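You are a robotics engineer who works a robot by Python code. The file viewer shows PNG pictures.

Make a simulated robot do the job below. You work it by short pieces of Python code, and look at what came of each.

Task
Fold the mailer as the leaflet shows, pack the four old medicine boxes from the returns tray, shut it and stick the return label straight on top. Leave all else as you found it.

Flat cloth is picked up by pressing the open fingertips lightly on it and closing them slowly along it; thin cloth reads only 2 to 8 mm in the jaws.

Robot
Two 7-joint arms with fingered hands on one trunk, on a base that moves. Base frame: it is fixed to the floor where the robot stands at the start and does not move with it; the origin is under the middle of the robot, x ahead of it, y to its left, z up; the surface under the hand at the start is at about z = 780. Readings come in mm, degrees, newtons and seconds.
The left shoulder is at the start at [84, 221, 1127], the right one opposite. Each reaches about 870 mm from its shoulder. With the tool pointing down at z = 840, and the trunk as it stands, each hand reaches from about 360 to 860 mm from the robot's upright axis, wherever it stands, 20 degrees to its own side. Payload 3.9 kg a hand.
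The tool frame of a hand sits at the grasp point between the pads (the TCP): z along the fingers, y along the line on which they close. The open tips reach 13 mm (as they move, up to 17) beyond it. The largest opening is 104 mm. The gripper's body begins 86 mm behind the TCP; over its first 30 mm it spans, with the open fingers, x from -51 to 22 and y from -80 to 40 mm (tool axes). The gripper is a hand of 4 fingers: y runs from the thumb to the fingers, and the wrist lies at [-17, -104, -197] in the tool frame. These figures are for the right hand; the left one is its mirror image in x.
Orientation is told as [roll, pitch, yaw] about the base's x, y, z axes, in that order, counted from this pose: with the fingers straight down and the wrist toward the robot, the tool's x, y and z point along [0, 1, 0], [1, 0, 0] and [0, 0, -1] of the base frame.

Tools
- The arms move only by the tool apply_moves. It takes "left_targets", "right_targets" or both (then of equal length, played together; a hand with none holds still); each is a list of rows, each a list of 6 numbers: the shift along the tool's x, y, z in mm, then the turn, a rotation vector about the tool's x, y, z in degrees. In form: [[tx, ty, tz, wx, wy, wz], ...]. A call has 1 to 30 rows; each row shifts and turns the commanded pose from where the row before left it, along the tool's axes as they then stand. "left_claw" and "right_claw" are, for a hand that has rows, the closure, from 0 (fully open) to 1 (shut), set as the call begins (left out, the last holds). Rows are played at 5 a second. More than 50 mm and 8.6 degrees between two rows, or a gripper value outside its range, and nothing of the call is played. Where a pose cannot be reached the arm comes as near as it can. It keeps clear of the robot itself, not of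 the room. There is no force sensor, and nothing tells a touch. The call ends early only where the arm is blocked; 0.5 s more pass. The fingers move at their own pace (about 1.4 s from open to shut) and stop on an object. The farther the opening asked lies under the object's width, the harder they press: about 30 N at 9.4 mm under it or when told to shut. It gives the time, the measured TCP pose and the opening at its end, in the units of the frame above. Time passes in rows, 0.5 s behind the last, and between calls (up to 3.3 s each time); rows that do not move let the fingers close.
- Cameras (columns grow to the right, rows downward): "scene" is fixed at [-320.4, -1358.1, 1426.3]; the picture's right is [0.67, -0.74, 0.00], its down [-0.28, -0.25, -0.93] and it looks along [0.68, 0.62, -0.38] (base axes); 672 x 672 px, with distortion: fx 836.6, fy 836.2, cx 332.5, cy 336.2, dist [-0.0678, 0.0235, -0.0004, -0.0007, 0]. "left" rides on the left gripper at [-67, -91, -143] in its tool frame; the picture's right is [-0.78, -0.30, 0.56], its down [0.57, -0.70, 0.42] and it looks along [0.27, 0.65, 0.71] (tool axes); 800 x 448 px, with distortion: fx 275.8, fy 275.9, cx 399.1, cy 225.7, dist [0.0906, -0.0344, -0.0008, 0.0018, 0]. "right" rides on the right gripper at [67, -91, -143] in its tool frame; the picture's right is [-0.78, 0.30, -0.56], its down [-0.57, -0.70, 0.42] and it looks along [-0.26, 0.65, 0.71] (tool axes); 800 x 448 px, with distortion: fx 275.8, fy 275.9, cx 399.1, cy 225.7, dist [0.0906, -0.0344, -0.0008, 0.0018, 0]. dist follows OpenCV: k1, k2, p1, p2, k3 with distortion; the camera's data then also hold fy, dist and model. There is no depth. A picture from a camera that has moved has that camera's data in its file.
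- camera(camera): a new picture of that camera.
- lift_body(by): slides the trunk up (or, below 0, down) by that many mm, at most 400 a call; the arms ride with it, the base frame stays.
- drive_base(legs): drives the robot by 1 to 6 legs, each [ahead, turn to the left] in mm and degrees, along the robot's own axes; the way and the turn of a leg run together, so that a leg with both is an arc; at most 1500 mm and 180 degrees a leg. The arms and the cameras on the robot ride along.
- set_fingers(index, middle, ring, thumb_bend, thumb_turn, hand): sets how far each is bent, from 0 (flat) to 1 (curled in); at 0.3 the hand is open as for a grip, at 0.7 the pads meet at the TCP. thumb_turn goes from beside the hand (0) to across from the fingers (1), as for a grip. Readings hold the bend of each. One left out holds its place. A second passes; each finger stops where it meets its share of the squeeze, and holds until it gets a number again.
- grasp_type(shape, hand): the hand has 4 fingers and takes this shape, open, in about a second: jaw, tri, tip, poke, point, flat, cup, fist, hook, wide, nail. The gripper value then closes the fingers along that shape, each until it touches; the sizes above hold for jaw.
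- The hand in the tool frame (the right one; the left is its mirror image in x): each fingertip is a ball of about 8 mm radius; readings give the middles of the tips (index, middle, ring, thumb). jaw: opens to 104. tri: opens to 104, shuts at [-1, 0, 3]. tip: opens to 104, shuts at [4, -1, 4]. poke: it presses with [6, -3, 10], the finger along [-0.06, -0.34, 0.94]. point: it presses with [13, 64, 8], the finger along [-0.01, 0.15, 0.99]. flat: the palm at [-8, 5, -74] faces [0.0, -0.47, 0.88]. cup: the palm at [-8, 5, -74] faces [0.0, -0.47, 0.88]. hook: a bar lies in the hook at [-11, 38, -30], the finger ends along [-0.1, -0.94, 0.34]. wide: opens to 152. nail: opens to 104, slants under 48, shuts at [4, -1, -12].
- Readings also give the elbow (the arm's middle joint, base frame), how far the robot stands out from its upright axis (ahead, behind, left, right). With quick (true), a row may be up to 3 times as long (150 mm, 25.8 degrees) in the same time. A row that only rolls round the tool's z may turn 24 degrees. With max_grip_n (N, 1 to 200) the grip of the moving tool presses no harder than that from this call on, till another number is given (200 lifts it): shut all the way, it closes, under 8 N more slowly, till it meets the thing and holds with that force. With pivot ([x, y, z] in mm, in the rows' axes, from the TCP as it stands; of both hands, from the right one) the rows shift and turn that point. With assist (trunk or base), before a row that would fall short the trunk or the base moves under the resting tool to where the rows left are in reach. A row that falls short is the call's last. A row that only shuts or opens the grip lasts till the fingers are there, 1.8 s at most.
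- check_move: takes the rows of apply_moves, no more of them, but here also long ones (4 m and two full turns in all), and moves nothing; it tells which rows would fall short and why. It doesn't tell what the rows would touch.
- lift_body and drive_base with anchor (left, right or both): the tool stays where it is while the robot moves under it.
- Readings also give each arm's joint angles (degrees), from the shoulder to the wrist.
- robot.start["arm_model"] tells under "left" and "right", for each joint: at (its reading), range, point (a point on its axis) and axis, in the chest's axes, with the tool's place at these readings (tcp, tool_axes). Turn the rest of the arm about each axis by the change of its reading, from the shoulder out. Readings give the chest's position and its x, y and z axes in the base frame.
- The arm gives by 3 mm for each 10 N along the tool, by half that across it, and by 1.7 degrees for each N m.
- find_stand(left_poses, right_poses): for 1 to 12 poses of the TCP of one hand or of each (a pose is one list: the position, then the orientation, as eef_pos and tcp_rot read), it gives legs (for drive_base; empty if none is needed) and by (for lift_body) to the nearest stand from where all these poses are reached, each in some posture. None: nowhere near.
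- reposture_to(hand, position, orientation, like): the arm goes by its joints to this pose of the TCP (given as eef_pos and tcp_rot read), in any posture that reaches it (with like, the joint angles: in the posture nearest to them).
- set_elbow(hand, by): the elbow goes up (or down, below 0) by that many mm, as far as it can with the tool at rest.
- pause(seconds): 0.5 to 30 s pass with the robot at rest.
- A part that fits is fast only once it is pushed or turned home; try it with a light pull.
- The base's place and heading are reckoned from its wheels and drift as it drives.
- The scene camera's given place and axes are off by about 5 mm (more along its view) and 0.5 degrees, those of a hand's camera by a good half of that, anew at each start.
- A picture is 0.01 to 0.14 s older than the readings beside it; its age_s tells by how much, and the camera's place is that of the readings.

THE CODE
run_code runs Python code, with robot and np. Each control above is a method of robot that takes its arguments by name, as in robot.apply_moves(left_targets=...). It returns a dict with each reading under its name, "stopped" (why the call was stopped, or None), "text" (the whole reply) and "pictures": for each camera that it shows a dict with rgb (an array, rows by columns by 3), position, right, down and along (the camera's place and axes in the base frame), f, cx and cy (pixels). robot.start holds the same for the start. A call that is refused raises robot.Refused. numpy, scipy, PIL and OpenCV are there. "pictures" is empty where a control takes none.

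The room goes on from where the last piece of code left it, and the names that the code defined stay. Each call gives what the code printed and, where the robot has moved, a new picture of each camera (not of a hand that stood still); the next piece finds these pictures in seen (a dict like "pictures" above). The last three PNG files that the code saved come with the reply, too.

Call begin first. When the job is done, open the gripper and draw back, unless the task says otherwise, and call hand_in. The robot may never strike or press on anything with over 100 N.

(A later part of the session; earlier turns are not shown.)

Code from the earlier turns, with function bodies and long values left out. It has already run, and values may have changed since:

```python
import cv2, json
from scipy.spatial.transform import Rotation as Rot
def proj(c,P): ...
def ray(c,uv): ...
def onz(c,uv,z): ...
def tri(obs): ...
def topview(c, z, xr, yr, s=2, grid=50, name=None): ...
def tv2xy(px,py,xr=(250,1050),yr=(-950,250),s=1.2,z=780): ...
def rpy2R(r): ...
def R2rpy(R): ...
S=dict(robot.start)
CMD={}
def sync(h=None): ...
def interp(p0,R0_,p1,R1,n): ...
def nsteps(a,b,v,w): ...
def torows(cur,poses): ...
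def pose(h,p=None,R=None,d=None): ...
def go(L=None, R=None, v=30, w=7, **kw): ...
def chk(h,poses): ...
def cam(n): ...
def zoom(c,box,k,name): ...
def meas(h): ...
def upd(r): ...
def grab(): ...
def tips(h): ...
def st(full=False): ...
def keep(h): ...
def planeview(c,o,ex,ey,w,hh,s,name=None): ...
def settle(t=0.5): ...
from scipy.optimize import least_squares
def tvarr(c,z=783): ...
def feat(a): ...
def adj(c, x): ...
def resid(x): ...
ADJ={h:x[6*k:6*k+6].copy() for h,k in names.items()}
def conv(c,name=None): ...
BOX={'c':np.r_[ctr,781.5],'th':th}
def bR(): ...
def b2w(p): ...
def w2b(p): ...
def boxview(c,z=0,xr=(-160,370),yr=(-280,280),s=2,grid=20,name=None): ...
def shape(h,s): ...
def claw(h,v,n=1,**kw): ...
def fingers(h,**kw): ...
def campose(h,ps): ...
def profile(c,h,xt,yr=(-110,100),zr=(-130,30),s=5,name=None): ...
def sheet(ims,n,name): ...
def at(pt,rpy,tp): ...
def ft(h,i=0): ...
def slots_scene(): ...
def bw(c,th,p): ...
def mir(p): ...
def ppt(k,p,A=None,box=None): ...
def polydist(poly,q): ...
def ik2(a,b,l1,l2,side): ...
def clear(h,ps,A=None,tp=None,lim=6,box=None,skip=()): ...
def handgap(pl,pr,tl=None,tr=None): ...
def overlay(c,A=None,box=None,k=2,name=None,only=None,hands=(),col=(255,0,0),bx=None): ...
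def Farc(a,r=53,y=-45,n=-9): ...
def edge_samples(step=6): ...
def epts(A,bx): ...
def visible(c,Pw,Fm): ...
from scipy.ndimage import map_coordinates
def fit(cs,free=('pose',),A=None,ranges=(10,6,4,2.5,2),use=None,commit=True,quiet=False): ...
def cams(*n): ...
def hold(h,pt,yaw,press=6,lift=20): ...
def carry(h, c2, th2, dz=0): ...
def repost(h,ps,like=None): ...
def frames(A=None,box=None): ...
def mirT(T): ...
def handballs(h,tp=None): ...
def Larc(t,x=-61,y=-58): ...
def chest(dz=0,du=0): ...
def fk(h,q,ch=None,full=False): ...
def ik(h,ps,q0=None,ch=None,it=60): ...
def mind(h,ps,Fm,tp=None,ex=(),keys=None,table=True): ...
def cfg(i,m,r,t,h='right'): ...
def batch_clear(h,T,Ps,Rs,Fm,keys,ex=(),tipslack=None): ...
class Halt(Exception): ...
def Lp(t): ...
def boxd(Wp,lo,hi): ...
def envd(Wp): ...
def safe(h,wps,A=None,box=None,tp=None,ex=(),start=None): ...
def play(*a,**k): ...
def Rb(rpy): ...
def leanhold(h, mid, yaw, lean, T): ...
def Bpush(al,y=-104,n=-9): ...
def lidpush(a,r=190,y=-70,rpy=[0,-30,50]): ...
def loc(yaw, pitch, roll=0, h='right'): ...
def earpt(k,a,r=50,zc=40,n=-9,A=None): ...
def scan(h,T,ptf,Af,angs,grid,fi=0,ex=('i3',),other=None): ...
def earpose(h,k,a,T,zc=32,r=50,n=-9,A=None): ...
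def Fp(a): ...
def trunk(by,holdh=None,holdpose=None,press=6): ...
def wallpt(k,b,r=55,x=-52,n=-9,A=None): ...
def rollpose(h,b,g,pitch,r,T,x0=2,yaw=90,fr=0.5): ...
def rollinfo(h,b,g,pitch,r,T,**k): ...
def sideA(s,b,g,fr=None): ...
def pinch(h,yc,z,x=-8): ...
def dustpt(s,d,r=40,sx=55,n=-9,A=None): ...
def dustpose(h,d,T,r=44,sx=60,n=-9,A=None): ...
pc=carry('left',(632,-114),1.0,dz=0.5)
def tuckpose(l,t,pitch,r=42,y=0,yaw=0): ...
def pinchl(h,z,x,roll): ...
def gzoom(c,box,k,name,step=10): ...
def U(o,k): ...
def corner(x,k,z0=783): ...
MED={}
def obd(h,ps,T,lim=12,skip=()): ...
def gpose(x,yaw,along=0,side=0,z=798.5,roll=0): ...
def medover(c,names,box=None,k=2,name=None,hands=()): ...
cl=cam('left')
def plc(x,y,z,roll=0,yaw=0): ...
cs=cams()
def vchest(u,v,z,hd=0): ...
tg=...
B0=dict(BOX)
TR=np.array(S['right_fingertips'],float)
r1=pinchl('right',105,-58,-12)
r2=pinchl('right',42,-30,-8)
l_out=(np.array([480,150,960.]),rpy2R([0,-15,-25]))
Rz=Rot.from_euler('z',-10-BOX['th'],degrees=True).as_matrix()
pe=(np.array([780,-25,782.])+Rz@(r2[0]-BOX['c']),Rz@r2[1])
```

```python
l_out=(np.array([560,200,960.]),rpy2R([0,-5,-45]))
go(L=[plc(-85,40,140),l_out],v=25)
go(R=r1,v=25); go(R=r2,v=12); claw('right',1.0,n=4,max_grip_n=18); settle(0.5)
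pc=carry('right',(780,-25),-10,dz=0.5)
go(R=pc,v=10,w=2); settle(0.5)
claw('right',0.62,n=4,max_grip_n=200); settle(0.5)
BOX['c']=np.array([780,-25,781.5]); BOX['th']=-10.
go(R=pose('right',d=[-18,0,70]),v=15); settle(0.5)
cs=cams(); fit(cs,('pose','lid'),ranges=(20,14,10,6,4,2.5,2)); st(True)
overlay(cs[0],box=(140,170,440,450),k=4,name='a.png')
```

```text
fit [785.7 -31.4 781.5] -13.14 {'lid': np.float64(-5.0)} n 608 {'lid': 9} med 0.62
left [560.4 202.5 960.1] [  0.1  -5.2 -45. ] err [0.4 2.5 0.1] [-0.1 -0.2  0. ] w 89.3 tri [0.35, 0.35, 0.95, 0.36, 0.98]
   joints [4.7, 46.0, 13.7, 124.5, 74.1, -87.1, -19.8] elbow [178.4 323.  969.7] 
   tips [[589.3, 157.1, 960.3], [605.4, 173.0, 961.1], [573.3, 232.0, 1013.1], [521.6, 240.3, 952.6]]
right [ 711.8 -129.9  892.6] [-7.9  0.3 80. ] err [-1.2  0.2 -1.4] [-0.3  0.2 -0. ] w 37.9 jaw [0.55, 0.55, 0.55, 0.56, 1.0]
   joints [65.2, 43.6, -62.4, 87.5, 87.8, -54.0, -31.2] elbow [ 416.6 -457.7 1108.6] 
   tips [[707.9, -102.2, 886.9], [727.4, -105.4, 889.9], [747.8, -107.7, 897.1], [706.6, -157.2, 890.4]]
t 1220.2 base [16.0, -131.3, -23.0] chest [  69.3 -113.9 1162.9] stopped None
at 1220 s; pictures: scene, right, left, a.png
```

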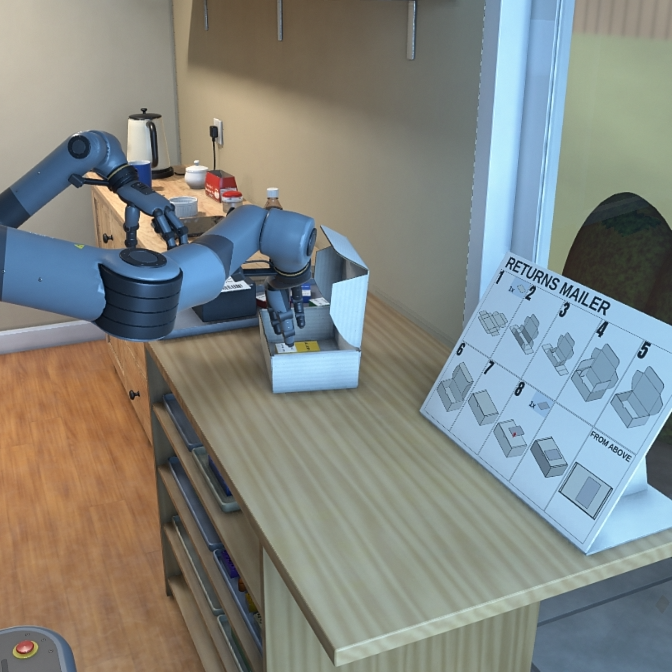

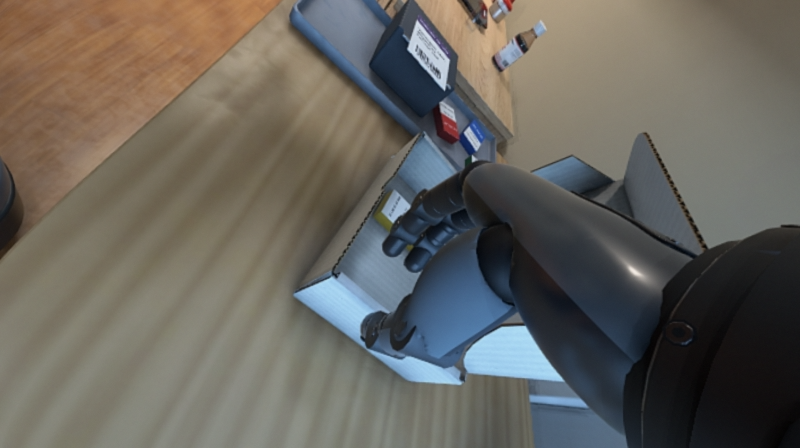

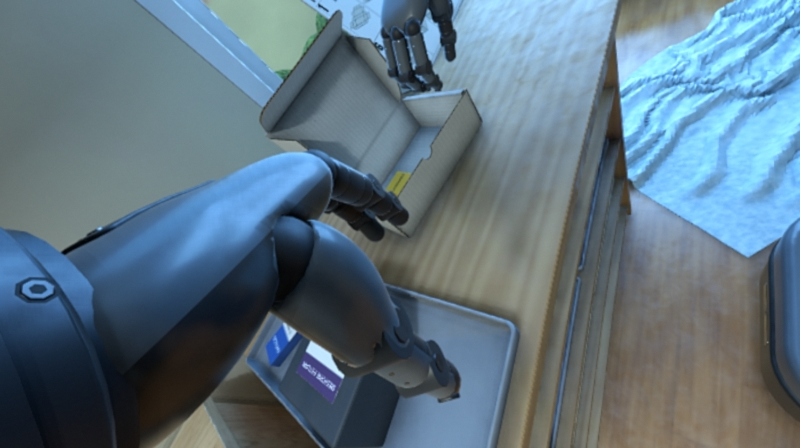

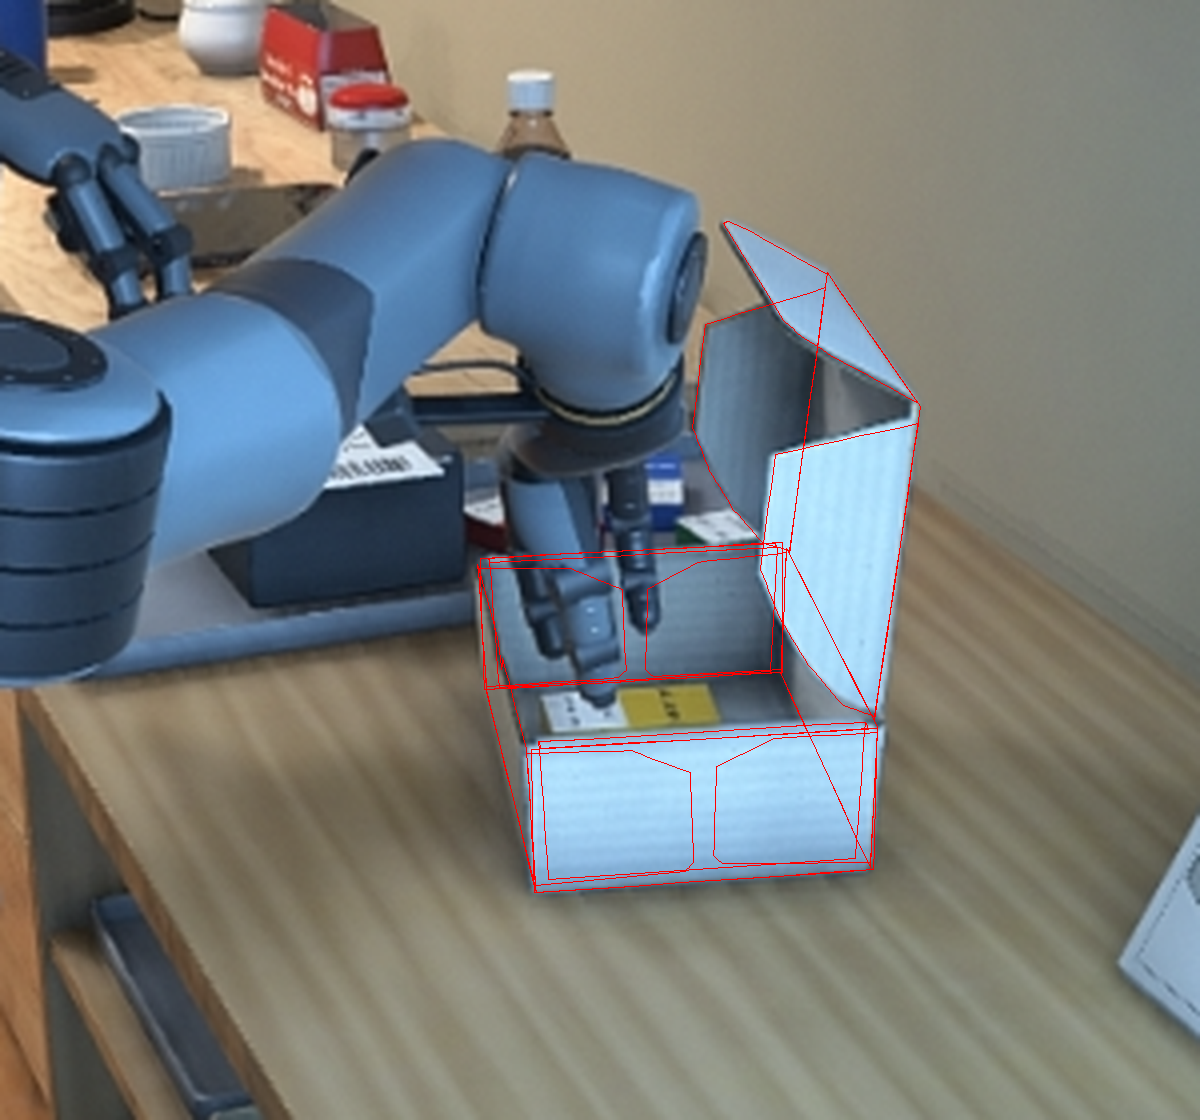

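```python
rp=(np.array([470,-500,1090.]),rpy2R([0,-30,25])); lp=(np.array([570,210,1040.]),rpy2R([0,-15,-40]))
print(chk('right',[(np.array([620,-230,960.]),rpy2R([0,-10,60])),rp]),chk('left',[lp]))
go(R=[(np.array([620,-230,960.]),rpy2R([0,-10,60])),rp],v=30); go(L=lp,v=30); settle(0.5); st(True)
SC0=cam('scene'); BOX0=dict(BOX)
r=upd(robot.drive_base(legs=[[-60,0],[0,34]])); print(r['text'][:300]); sync(); st()
cl=cam('left'); topview(cl,0,(-300,700),(-700,700),s=0.8,grid=100,name='a.png')
```

```text
every row is in reach
right fingertips at the last pose, as now bent (base frame): [[253.0, -638.0, 1100.0], [253.0, -658.0, 1100.0], [252.0, -679.0, 1104.0], [205.0, -648.0, 1074.0]] every row is in reach
left fingertips at the last pose, as now bent (base frame): [[618.0, -91.0, 1050.0], [639.0, -82.0, 1050.0], [624.0, -8.0, 1091.0], [584.0, 6.0, 1023.0]]
left [ 571.5  212.6 1041.2] [  0.3 -14.9 -40.2] err [1.5 2.6 1.2] [ 0.3 -0.1 -0.1] w 89.3 tri [0.35, 0.35, 0.95, 0.36, 0.98]
   joints [8.1, 45.8, 22.5, 126.1, 78.4, -86.7, -14.4] elbow [195.9 323.7 975.7] 
   tips [[603.6, 170.3, 1050.3], [618.1, 187.6, 1051.1], [575.2, 248.6, 1091.6], [531.3, 245.7, 1024.6]]
right [ 472.2 -500.4 1090.3] [ -0.1 -29.7  25.5] err [ 2.2 -0.4  0.3] [-0.2  0.2  0.5] w 37.9 jaw [0.55, 0.55, 0.55, 0.56, 1.0]
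   joints [-38.2, 48.8, 60.9, 142.5, 100.9, -58.8, -14.8] elbow [   3.4 -558.7 1037.1] 
   tips [[491.0, -481.1, 1099.8], [499.7, -499.2, 1100.1], [507.8, -518.9, 1104.5], [451.2, -509.7, 1074.6]]
t 1226.4 base [16.0, -131.3, -23.0] chest [  68.9 -114.4 1164.9] stopped None
time: 1229.1
left_eef_pos: [409.0, 291.1, 1041.4]
left_tcp_rot: [0.1, -15.1, -31.1]
left_gripper_width: 89.3
left_shape: tri
left_bend: [0.35, 0.35, 0.95, 0.36, 0.98]
left_fingertips: [[-11.7, 52.4, 4.5], [10.9, 52.6, 3.8], [30.1, -6.8, -53.8], [-0.7, -54.6, 2.6]]
left_joint angles: [8.1, 45.7, 22.4
left [ 255.2  432.3 1041.4] [  0.1 -15.1  -7.1] err [0. 0. 0.] [0. 0. 0.] w 89.3 tri [0.35, 0.35, 0.95, 0.36, 0.98]
right [ 559.2 -220.6 1090. ] [ -0.2 -29.6  58.4] err [0. 0. 0.] [0. 0. 0.] w 37.9 jaw [0.55, 0.55, 0.55, 0.56, 1.0]
t 1229.1 base [-40.7, -112.3, 10.1] chest [  12.2 -115.4 1164.6] stopped None
at 1229 s; pictures: scene, right, left, a.png
```

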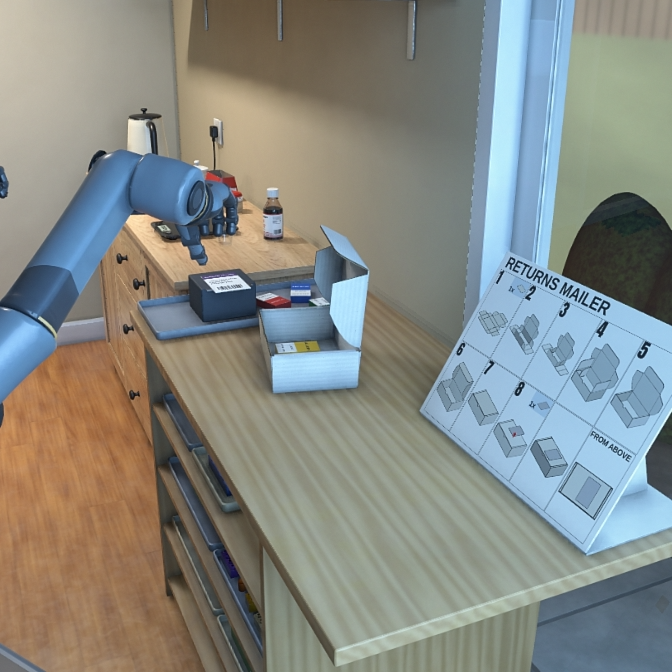

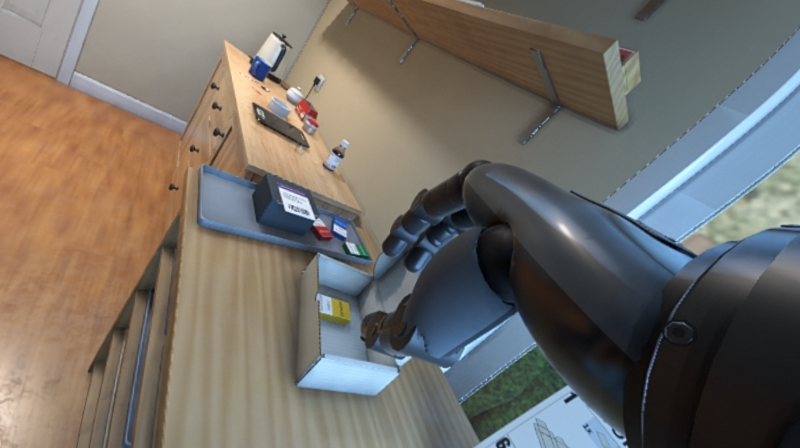

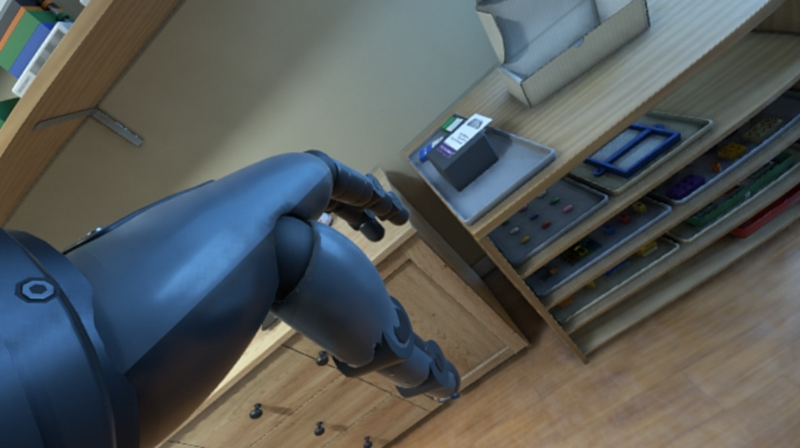

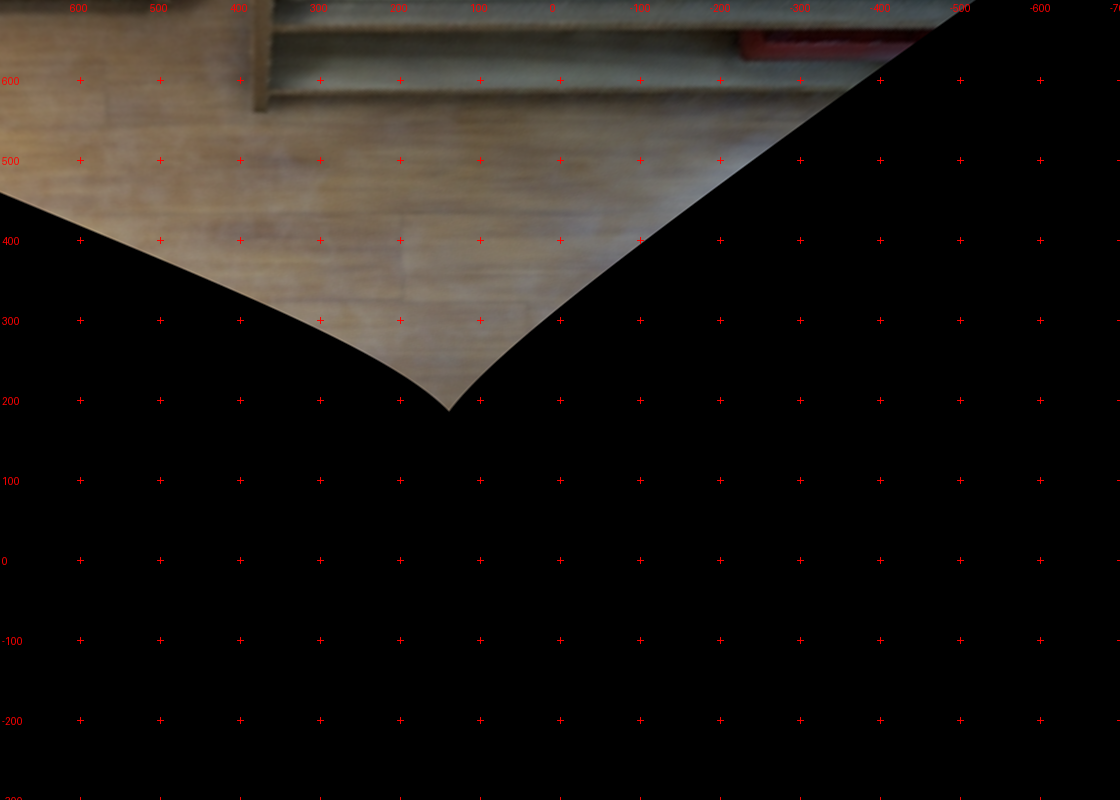

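```python
r=upd(robot.drive_base(legs=[[268,0],[0,-34]])); sync(); st(True)
cs=cams()
for c in cs: fit([c],('pose',),ranges=(16,10,6,4,2.5,2),commit=False)
print(ADJ)
```

```text
left [ 741.9  362.7 1040.4] [  0.2 -15.1 -40.4] err [0. 0. 0.] [0. 0. 0.] w 89.3 tri [0.35, 0.35, 0.95, 0.36, 0.98]
   joints [8.1, 45.7, 22.4, 125.9, 78.4, -86.5, -14.6] elbow [362.6 476.1 979. ] 
   tips [[773.8, 320.3, 1049.7], [788.4, 337.5, 1050.5], [745.6, 398.9, 1090.7], [701.8, 395.9, 1023.7]]
right [ 636.5 -348.3 1091.1] [ -0.2 -29.6  25.1] err [0. 0. 0.] [0. 0. 0.] w 37.9 jaw [0.55, 0.55, 0.55, 0.56, 1.0]
   joints [-38.1, 48.7, 60.9, 142.5, 100.9, -58.8, -14.8] elbow [ 167.8 -407.8 1038.3] 
   tips [[655.5, -329.2, 1100.5], [664.0, -347.3, 1100.9], [672.0, -367.0, 1105.3], [615.4, -357.4, 1075.4]]
t 1232.9 base [231.4, -60.1, -23.3] chest [ 236.1   38.6 1165.7] stopped None
fit [784.6 -36.5 781.5] -13.85 {} n 268 {} med 0.51
fit [788.1 -29.6 781.5] -13.18 {} n 213 {} med 0.34
fit [786.8 -33.8 781.5] -13.37 {} n 292 {} med 0.48
{'left': array([ 0.6,  0.3,  0. , -0.6,  0.6,  9.4]), 'right': array([ 0.2, -0.1,  0. ,  0.4, -1.3, -0.5]), 'scene': array([ 0.2,  0.3,  0.7,  1.8, -3.7,  0.3])}
at 1233 s; pictures: scene, right, left
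```

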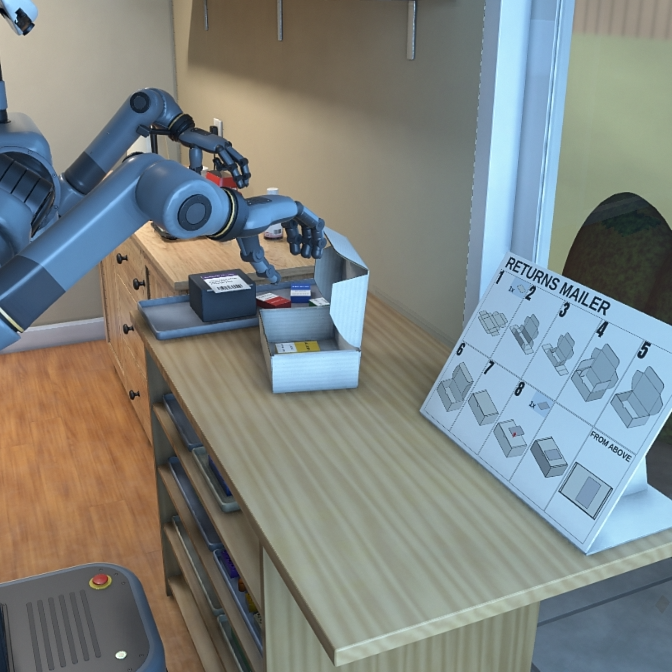

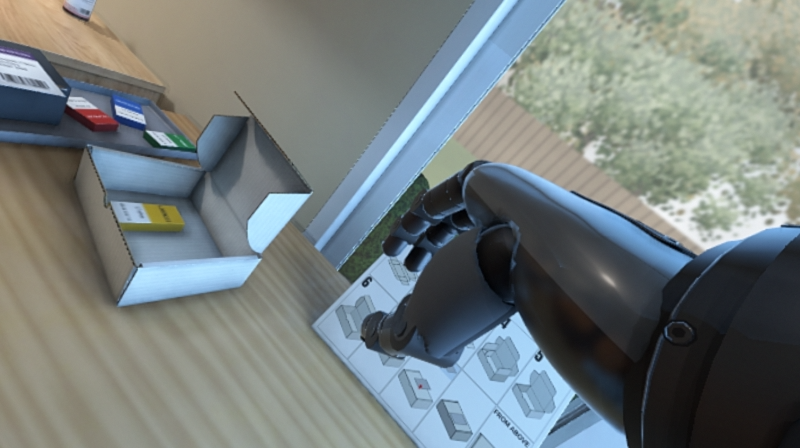

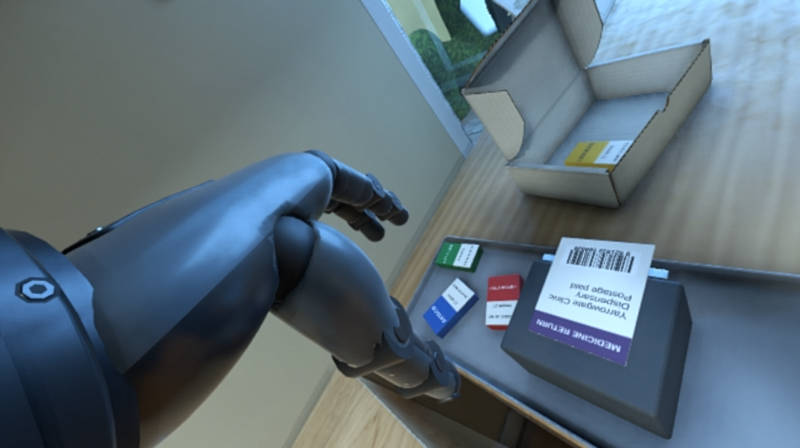

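```python
fit(cs,('pose',))
def occl(c,P,h):
    C,N=handballs(h); p,R=meas(h); Wp=p+C[:,:3]@R.T; o=c['position']; out=np.zeros(len(P),bool)
    D=P-o; L=np.linalg.norm(D,axis=1); D=D/L[:,None]; m=np.array([n!='cam' for n in N]); q=Wp[m]-o; t=D@q.T
    d2=(q**2).sum(1)[None]-t**2
    return ((d2<(C[m,3]*1.25+2)**2)&(t>10)&(t<L[:,None])).any(1)
def rectfit(cs_,x,z=None,free=3,ranges=(7,4,2.5),hs=None):
    x=np.array(x,float)
    def pts(x):
        cc=[corner(x,k,x[6]) for k in 'ABCD']; s=np.linspace(.12,.88,12)[:,None]
        P=np.concatenate([a+(b-a)*s for a,b in zip(cc,cc[1:]+cc[:1])]); D=np.concatenate([np.tile((b-a)/np.linalg.norm(b-a),(12,1)) for a,b in zip(cc,cc[1:]+cc[:1])]); return P,D
    for rg in ranges:
        P,D=pts(x); M=[]
        for c,h in zip(cs_,hs or ['left']*len(cs_)):
            g=cv2.GaussianBlur(c['rgb'].astype(np.float32),(0,0),0.7); uv=proj(c,P); t=proj(c,P+D)-uv; t/=np.linalg.norm(t,axis=1,keepdims=True); n=np.c_[-t[:,1],t[:,0]]
            ok=np.isfinite(uv).all(1)&((~occl(c,P,h)) if h else True); idx=np.where(ok)[0]
            sc=c['f']/np.linalg.norm(P[idx]-c['position'],axis=1); ss=np.linspace(-1,1,33)[None]*np.maximum(rg*sc,1.5)[:,None]
            sm=lambda off:np.stack([map_coordinates(g[...,ch],[uv[idx,None,1]+n[idx,None,1]*(ss+off),uv[idx,None,0]+n[idx,None,0]*(ss+off)],order=1,mode='nearest') for ch in range(3)],-1)
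            gr=np.linalg.norm(sm(.7)-sm(-.7),axis=-1); j=(gr*(1-.3*np.linspace(-1,1,33)**2)).argmax(1); good=(gr[np.arange(len(idx)),j]>8)&(j>0)&(j<32)
            M.append((c,idx[good],(uv[idx]+n[idx]*ss[np.arange(len(idx)),j][:,None])[good],n[idx][good]))
        x0=x.copy()
        def res(y):
            P=pts(np.r_[y,x0[free:]])[0]; return np.concatenate([((proj(c,P[i])-q)*n).sum(1) for c,i,q,n in M]+[(y-x0[:free])*0.05])
        so=least_squares(res,x[:free],loss='cauchy',f_scale=1.0); x[:free]=so.x
    print('rect',x.round(1),'n',sum(len(m[1]) for m in M),'med',np.median(np.abs(so.fun)).round(2)); return x
x=MED['red']; TL=np.array(S['left_fingertips'],float)
h1=(np.array([850,330,940.]),rpy2R([0,0,-45])); print(chk('left',[h1]),obd('left',h1,TL,lim=40))
go(L=h1,v=25); settle(0.6); cl=cam('left')
for n in MED: MED[n]=rectfit([cl],MED[n])
medover(cl,MED,box=(330,100,680,448),k=4,name='a.png')
```

```text
fit [787.5 -32.  781.5] -13.28 {} n 777 {} med 0.48
every row is in reach
left fingertips at the last pose, as now bent (base frame): [[917.0, -98.0, 936.0], [939.0, -91.0, 936.0], [936.0, -28.0, 994.0], [891.0, 5.0, 937.0]] {}
rect [937.8 225.1   4.4  76.9  45.   16.1 783.5] n 48 med 0.2
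rect [904.3 315.2 -21.   44.6  84.3  17.1 783.7] n 36 med 0.16
rect [824.5 278.6 -68.9  72.9  44.3  16.9 783.4] n 48 med 0.25
at 1235 s; pictures: scene, left, a.png
```

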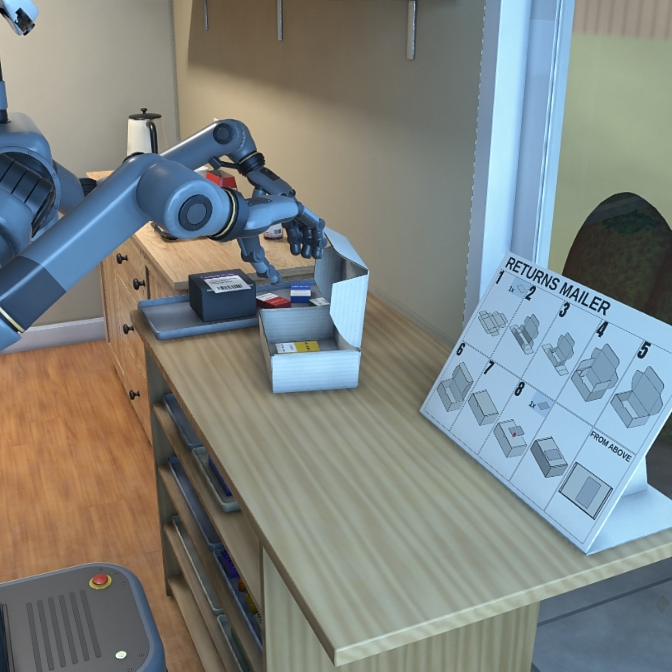

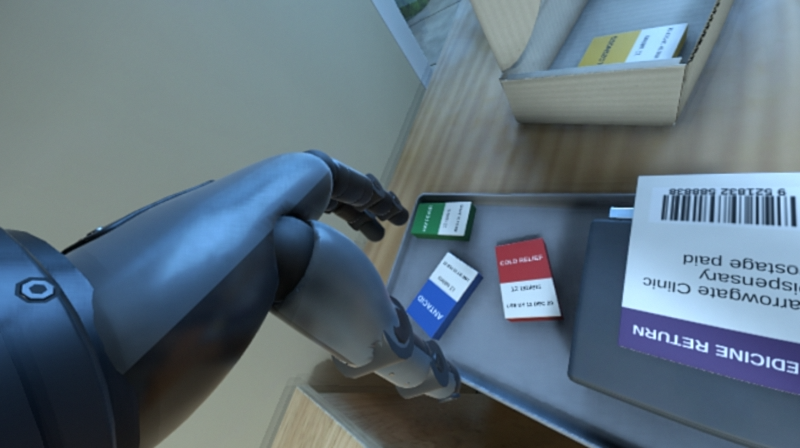

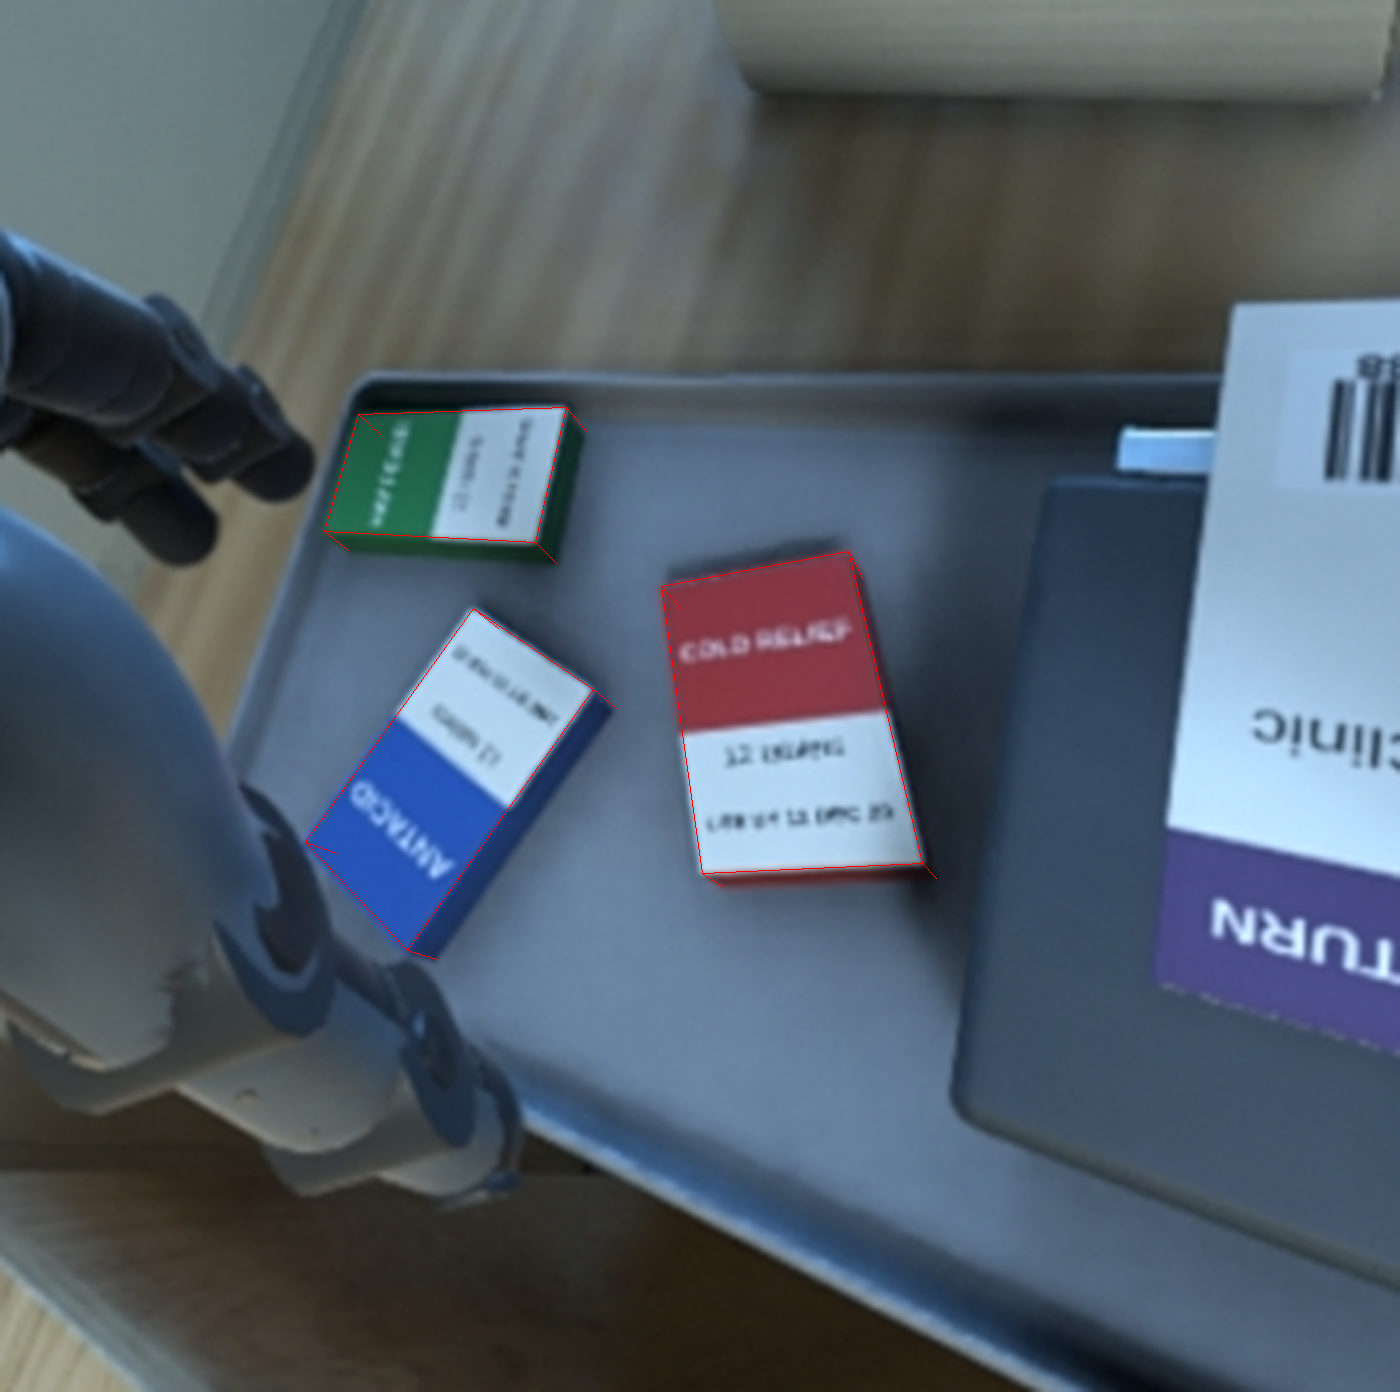

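```python
x=MED['red']
for roll in (0,-3): print(obd('left',gpose(x,x[2],0,2,797.5,roll),TL,lim=20))
def route(h,wps,T,held=None,start=None):
    cur=start or CMD[h]; worst={}
    Fm=frames()
    for w_ in wps:
        for ps in interp(*cur,*w_,nsteps(cur,w_,8,4)):
            for k,v in obd(h,ps,T,lim=40,skip=(held,'trayfloor')).items():
                if k not in worst or v[1]<worst[k][1]: worst[k]=v
            d=mind(h,ps,Fm,T)
            if d[0]<40 and (d[1] not in worst or d[0]<worst[d[1]][1]): worst[d[1]]=(d[2],d[0])
        cur=w_
    return worst
up=gpose(x,x[2],0,2,925)
m1=(np.array([720,170,925.]),rpy2R([0,0,-45])); m2=plc(-85,60,135,0,-8); m3=plc(-55,-45,125); m4=plc(-5,-48,88)
print(route('left',[m1,m2,m3,m4],TL,'red',start=up)); print(chk('left',[up,gpose(x,x[2],0,2,797.5),up,m1,m2,m3,m4,plc(-5,-48,16)]))
```

```text
{'trayfloor': ('i3', 2.0), 'red': ('i2', 4.7)}
{'trayfloor': ('m3', 2.1), 'blue': ('r1', 18.0), 'red': ('i2', 5.0)}
{'DR': ('i2', 34.2), 'F': ('t3', 16.8), 'lid': ('m2', 13.9)}
every row is in reach
left fingertips at the last pose, as now bent (base frame): [[706.0, -427.0, 794.0], [721.0, -409.0, 794.0], [685.0, -358.0, 852.0], [629.0, -353.0, 795.0]]
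at 1235 s; pictures: scene
```

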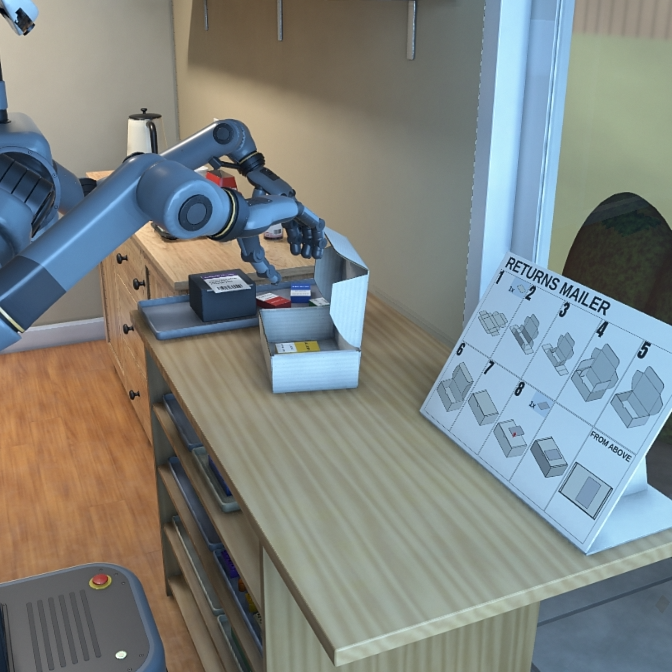

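```python
go(L=up,v=25); go(L=gpose(x,x[2],0,1,825),v=20); go(L=gpose(x,x[2],0,1,797.5),v=7); settle(0.5)
claw('left',0.55,n=5,max_grip_n=10); settle(0.8); st(); zg=meas('left')[0][2]; print(tips('left'))
go(L=pose('left',d=[2,0,25]),v=6); go(L=up,v=20); settle(0.5); w=S['left_gripper_width']; print(w)
c1=cam('left'); zoom(c1,(300,130,620,448),3,'a.png')
if 62<w<78:
    go(L=[m1,m2,m3,m4],v=25,w=6); settle(0.5); st()
    cs=cams(); fit(cs,('pose',)); boxview(cs[1],z=18,xr=(-100,100),yr=(-130,130),s=4,name='b.png')
```

```text
left [825.1 277.6 797.8] [ -0.3  -0.1 -68.8] err [-0.3 -1.4  0.3] [-0.2  0.2  0.1] w 67.0 tri [0.43, 0.43, 1.0, 0.45, 0.99]
right [ 636.5 -348.4 1091. ] [ -0.2 -29.6  25.1] err [ 0.  -0.1 -0.1] [0. 0. 0.] w 37.9 jaw [0.55, 0.55, 0.55, 0.56, 1.0]
t 1242.6 base [231.4, -60.1, -23.3] chest [ 236.1   38.4 1165.7] stopped None
[[830.3 234.9 793.7]
 [850.1 240.6 794.2]
 [851.4 293.1 861.1]
 [809.6 316.5 794.5]]
67.0
left [770.3 -79.8 868.3] [  0.    0.  -13.1] err [-1.4 -2.3 -1.2] [0.  0.  0.2] w 67.0 tri [0.43, 0.43, 1.0, 0.45, 0.99]
right [ 636.5 -348.5 1091. ] [ -0.2 -29.6  25.1] err [-0.  -0.2 -0.1] [0. 0. 0.] w 37.9 jaw [0.55, 0.55, 0.55, 0.56, 1.0]
t 1251.3 base [231.4, -60.1, -23.3] chest [ 236.1   38.  1164.6] stopped None
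fit [784.8 -33.5 781.5] -12.93 {} n 545 {} med 0.53
at 1251 s; pictures: scene, left, a.png, b.png
```

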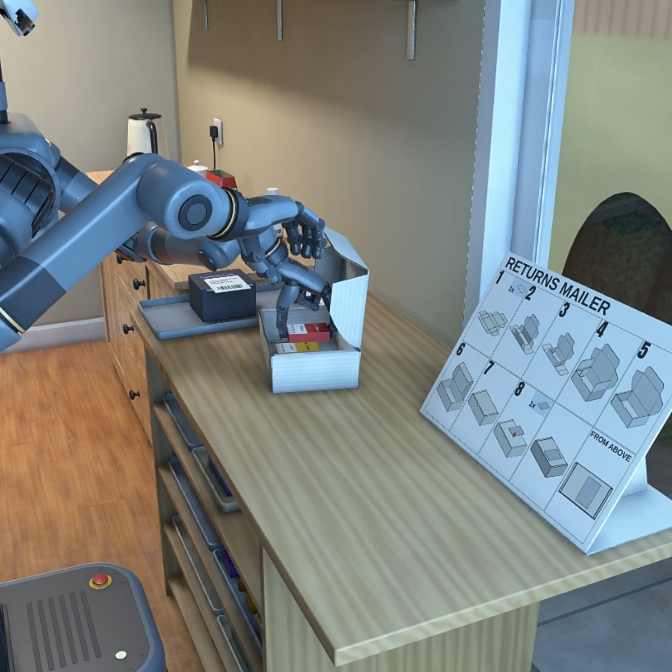

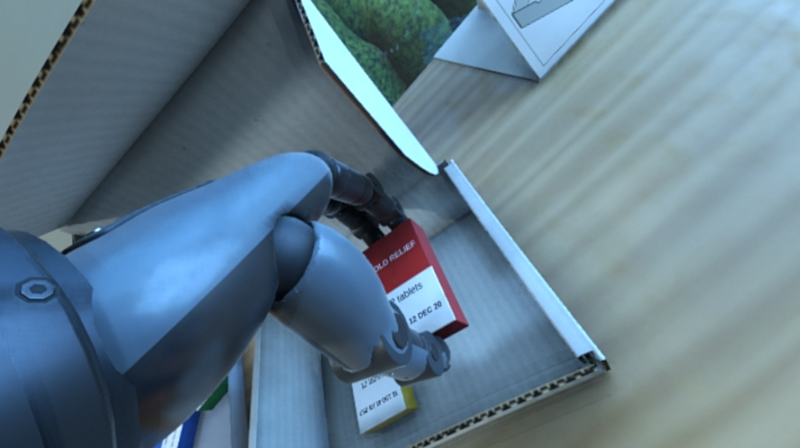

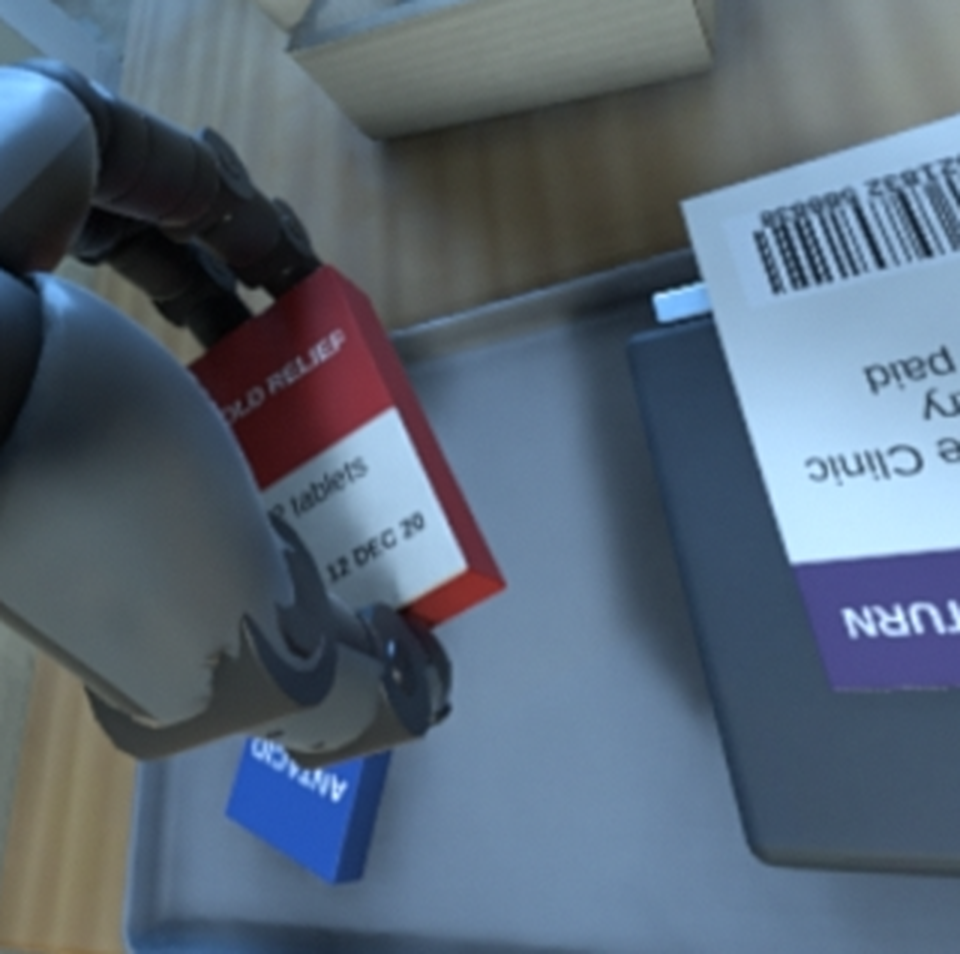

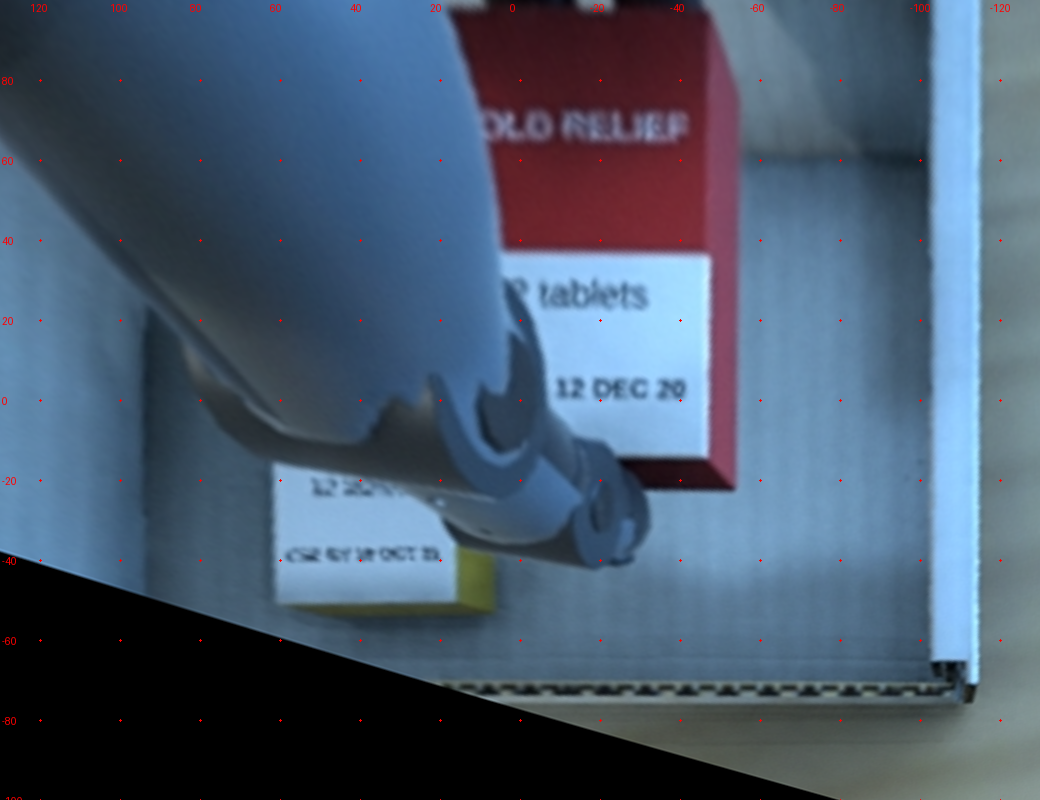

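```python
go(L=plc(-3,-45,30),v=12); go(L=plc(-3,-45,16.5),v=4); settle(0.5); print(w2b(meas('left')[0]))
claw('left',0.2,n=4); settle(0.6)
go(L=plc(-3,-45,45),v=8); go(L=[plc(-5,-45,88),plc(-55,-20,125),plc(-60,40,135)],v=18); settle(0.5)
del MED['red']
cs=cams(); fit(cs,('pose','lid','DL','DR')); boxview(cs[1],z=18,xr=(-100,100),yr=(-130,130),s=4,name='a.png')
go(L=[m2,m1,(np.array([860,280,925.]),rpy2R([0,0,-30]))],v=30,w=6)
shape('left','jaw'); claw('left',0.35,n=4); settle(0.5); TL=np.array(S['left_fingertips'],float); print(TL)
cl=cam('left')
for n in MED: MED[n]=rectfit([cl],MED[n])
x=MED['blue']; print(obd('left',gpose(x,x[2],0,-6,797.5),TL,lim=25))
```

```text
[ -3.2 -44.9  16.7]
fit [786.7 -32.5 781.5] -13.27 {'lid': np.float64(-4.6), 'DL': np.float64(103.1), 'DR': np.float64(100.2)} n 696 {'lid': 9, 'DL': 56, 'DR': 72} med 0.49
[[-10.9  41.8   4.3]
 [ 10.5  41.9   5.4]
 [ 33.3  41.8   1. ]
 [ -0.2 -41.2   2.8]]
rect [939.5 224.5   4.4  76.9  45.   16.1 783.5] n 42 med 0.15
rect [906.3 314.  -21.2  44.6  84.3  17.1 783.7] n 20 med 0.16
{'rimB': ('r2', 8.8), 'trayfloor': ('m3', 1.1), 'blue': ('t3', 10.9)}
at 1268 s; pictures: scene, left, a.png
```

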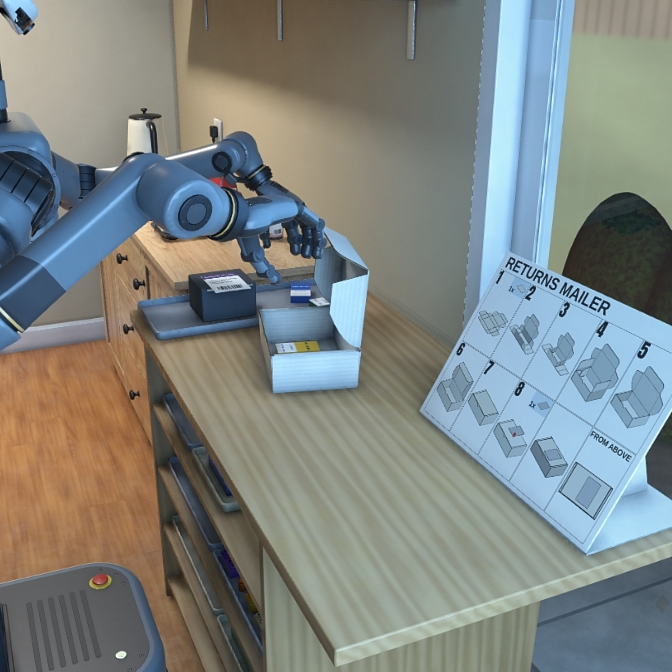

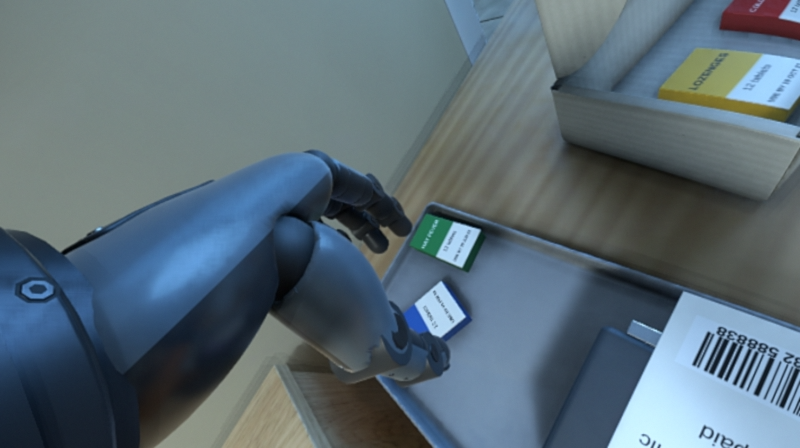

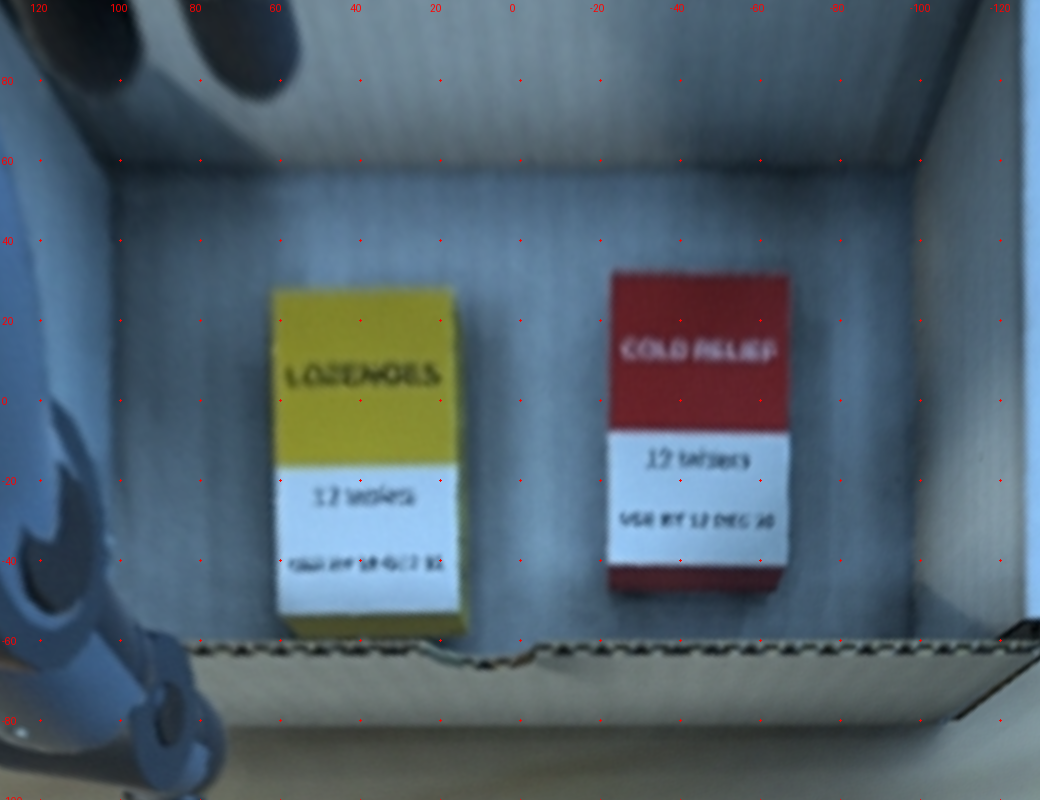

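```python
up=gpose(x,x[2],0,-8,925)
m3=plc(-60,32,130); m4=plc(-12,31,92); m5=plc(-12,31,35)
print(route('left',[m1,m2,m3,m4,m5],TL,'blue',start=up)); print(chk('left',[up,gpose(x,x[2],0,-8,798.5),up,m1,m2,m3,m4,m5]))
go(L=up,v=25); go(L=gpose(x,x[2],0,-8,825),v=20); go(L=gpose(x,x[2],0,-8,798.5),v=7); settle(0.5)
claw('left',0.8,n=5,max_grip_n=10); settle(0.8); st(); zg=meas('left')[0][2]; print(tips('left'))
go(L=pose('left',d=[0,0,25]),v=6); go(L=up,v=20); settle(0.5); w=S['left_gripper_width']; print(w)
c1=cam('left'); zoom(c1,(300,130,620,448),3,'a.png')
```

```text
{'DL': ('palm', 15.1), 'F': ('t2', 7.6)}
every row is in reach
left fingertips at the last pose, as now bent (base frame): [[741.0, -353.0, 812.0], [754.0, -336.0, 812.0], [767.0, -318.0, 815.0], [681.0, -294.0, 813.0]]
left [904.1 306.7 798.3] [ -0.3  -0.1 -21.4] err [ 0.7  0.1 -0.2] [-0.3  0.  -0.2] w 39.4 jaw [0.55, 0.56, 0.56, 0.55, 1.0]
right [ 636.7 -349.2 1090.5] [ -0.2 -29.6  25.1] err [ 0.2 -0.9 -0.6] [0. 0. 0.] w 37.9 jaw [0.55, 0.55, 0.55, 0.56, 1.0]
t 1274.7 base [231.4, -60.1, -23.3] chest [ 236.4   37.3 1166.5] stopped None
[[925.7 288.1 794.6]
 [932.8 307.1 793.9]
 [939.9 327.2 797.3]
 [876.5 317.9 794.8]]
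38.0
at 1278 s; pictures: scene, left, a.png
```

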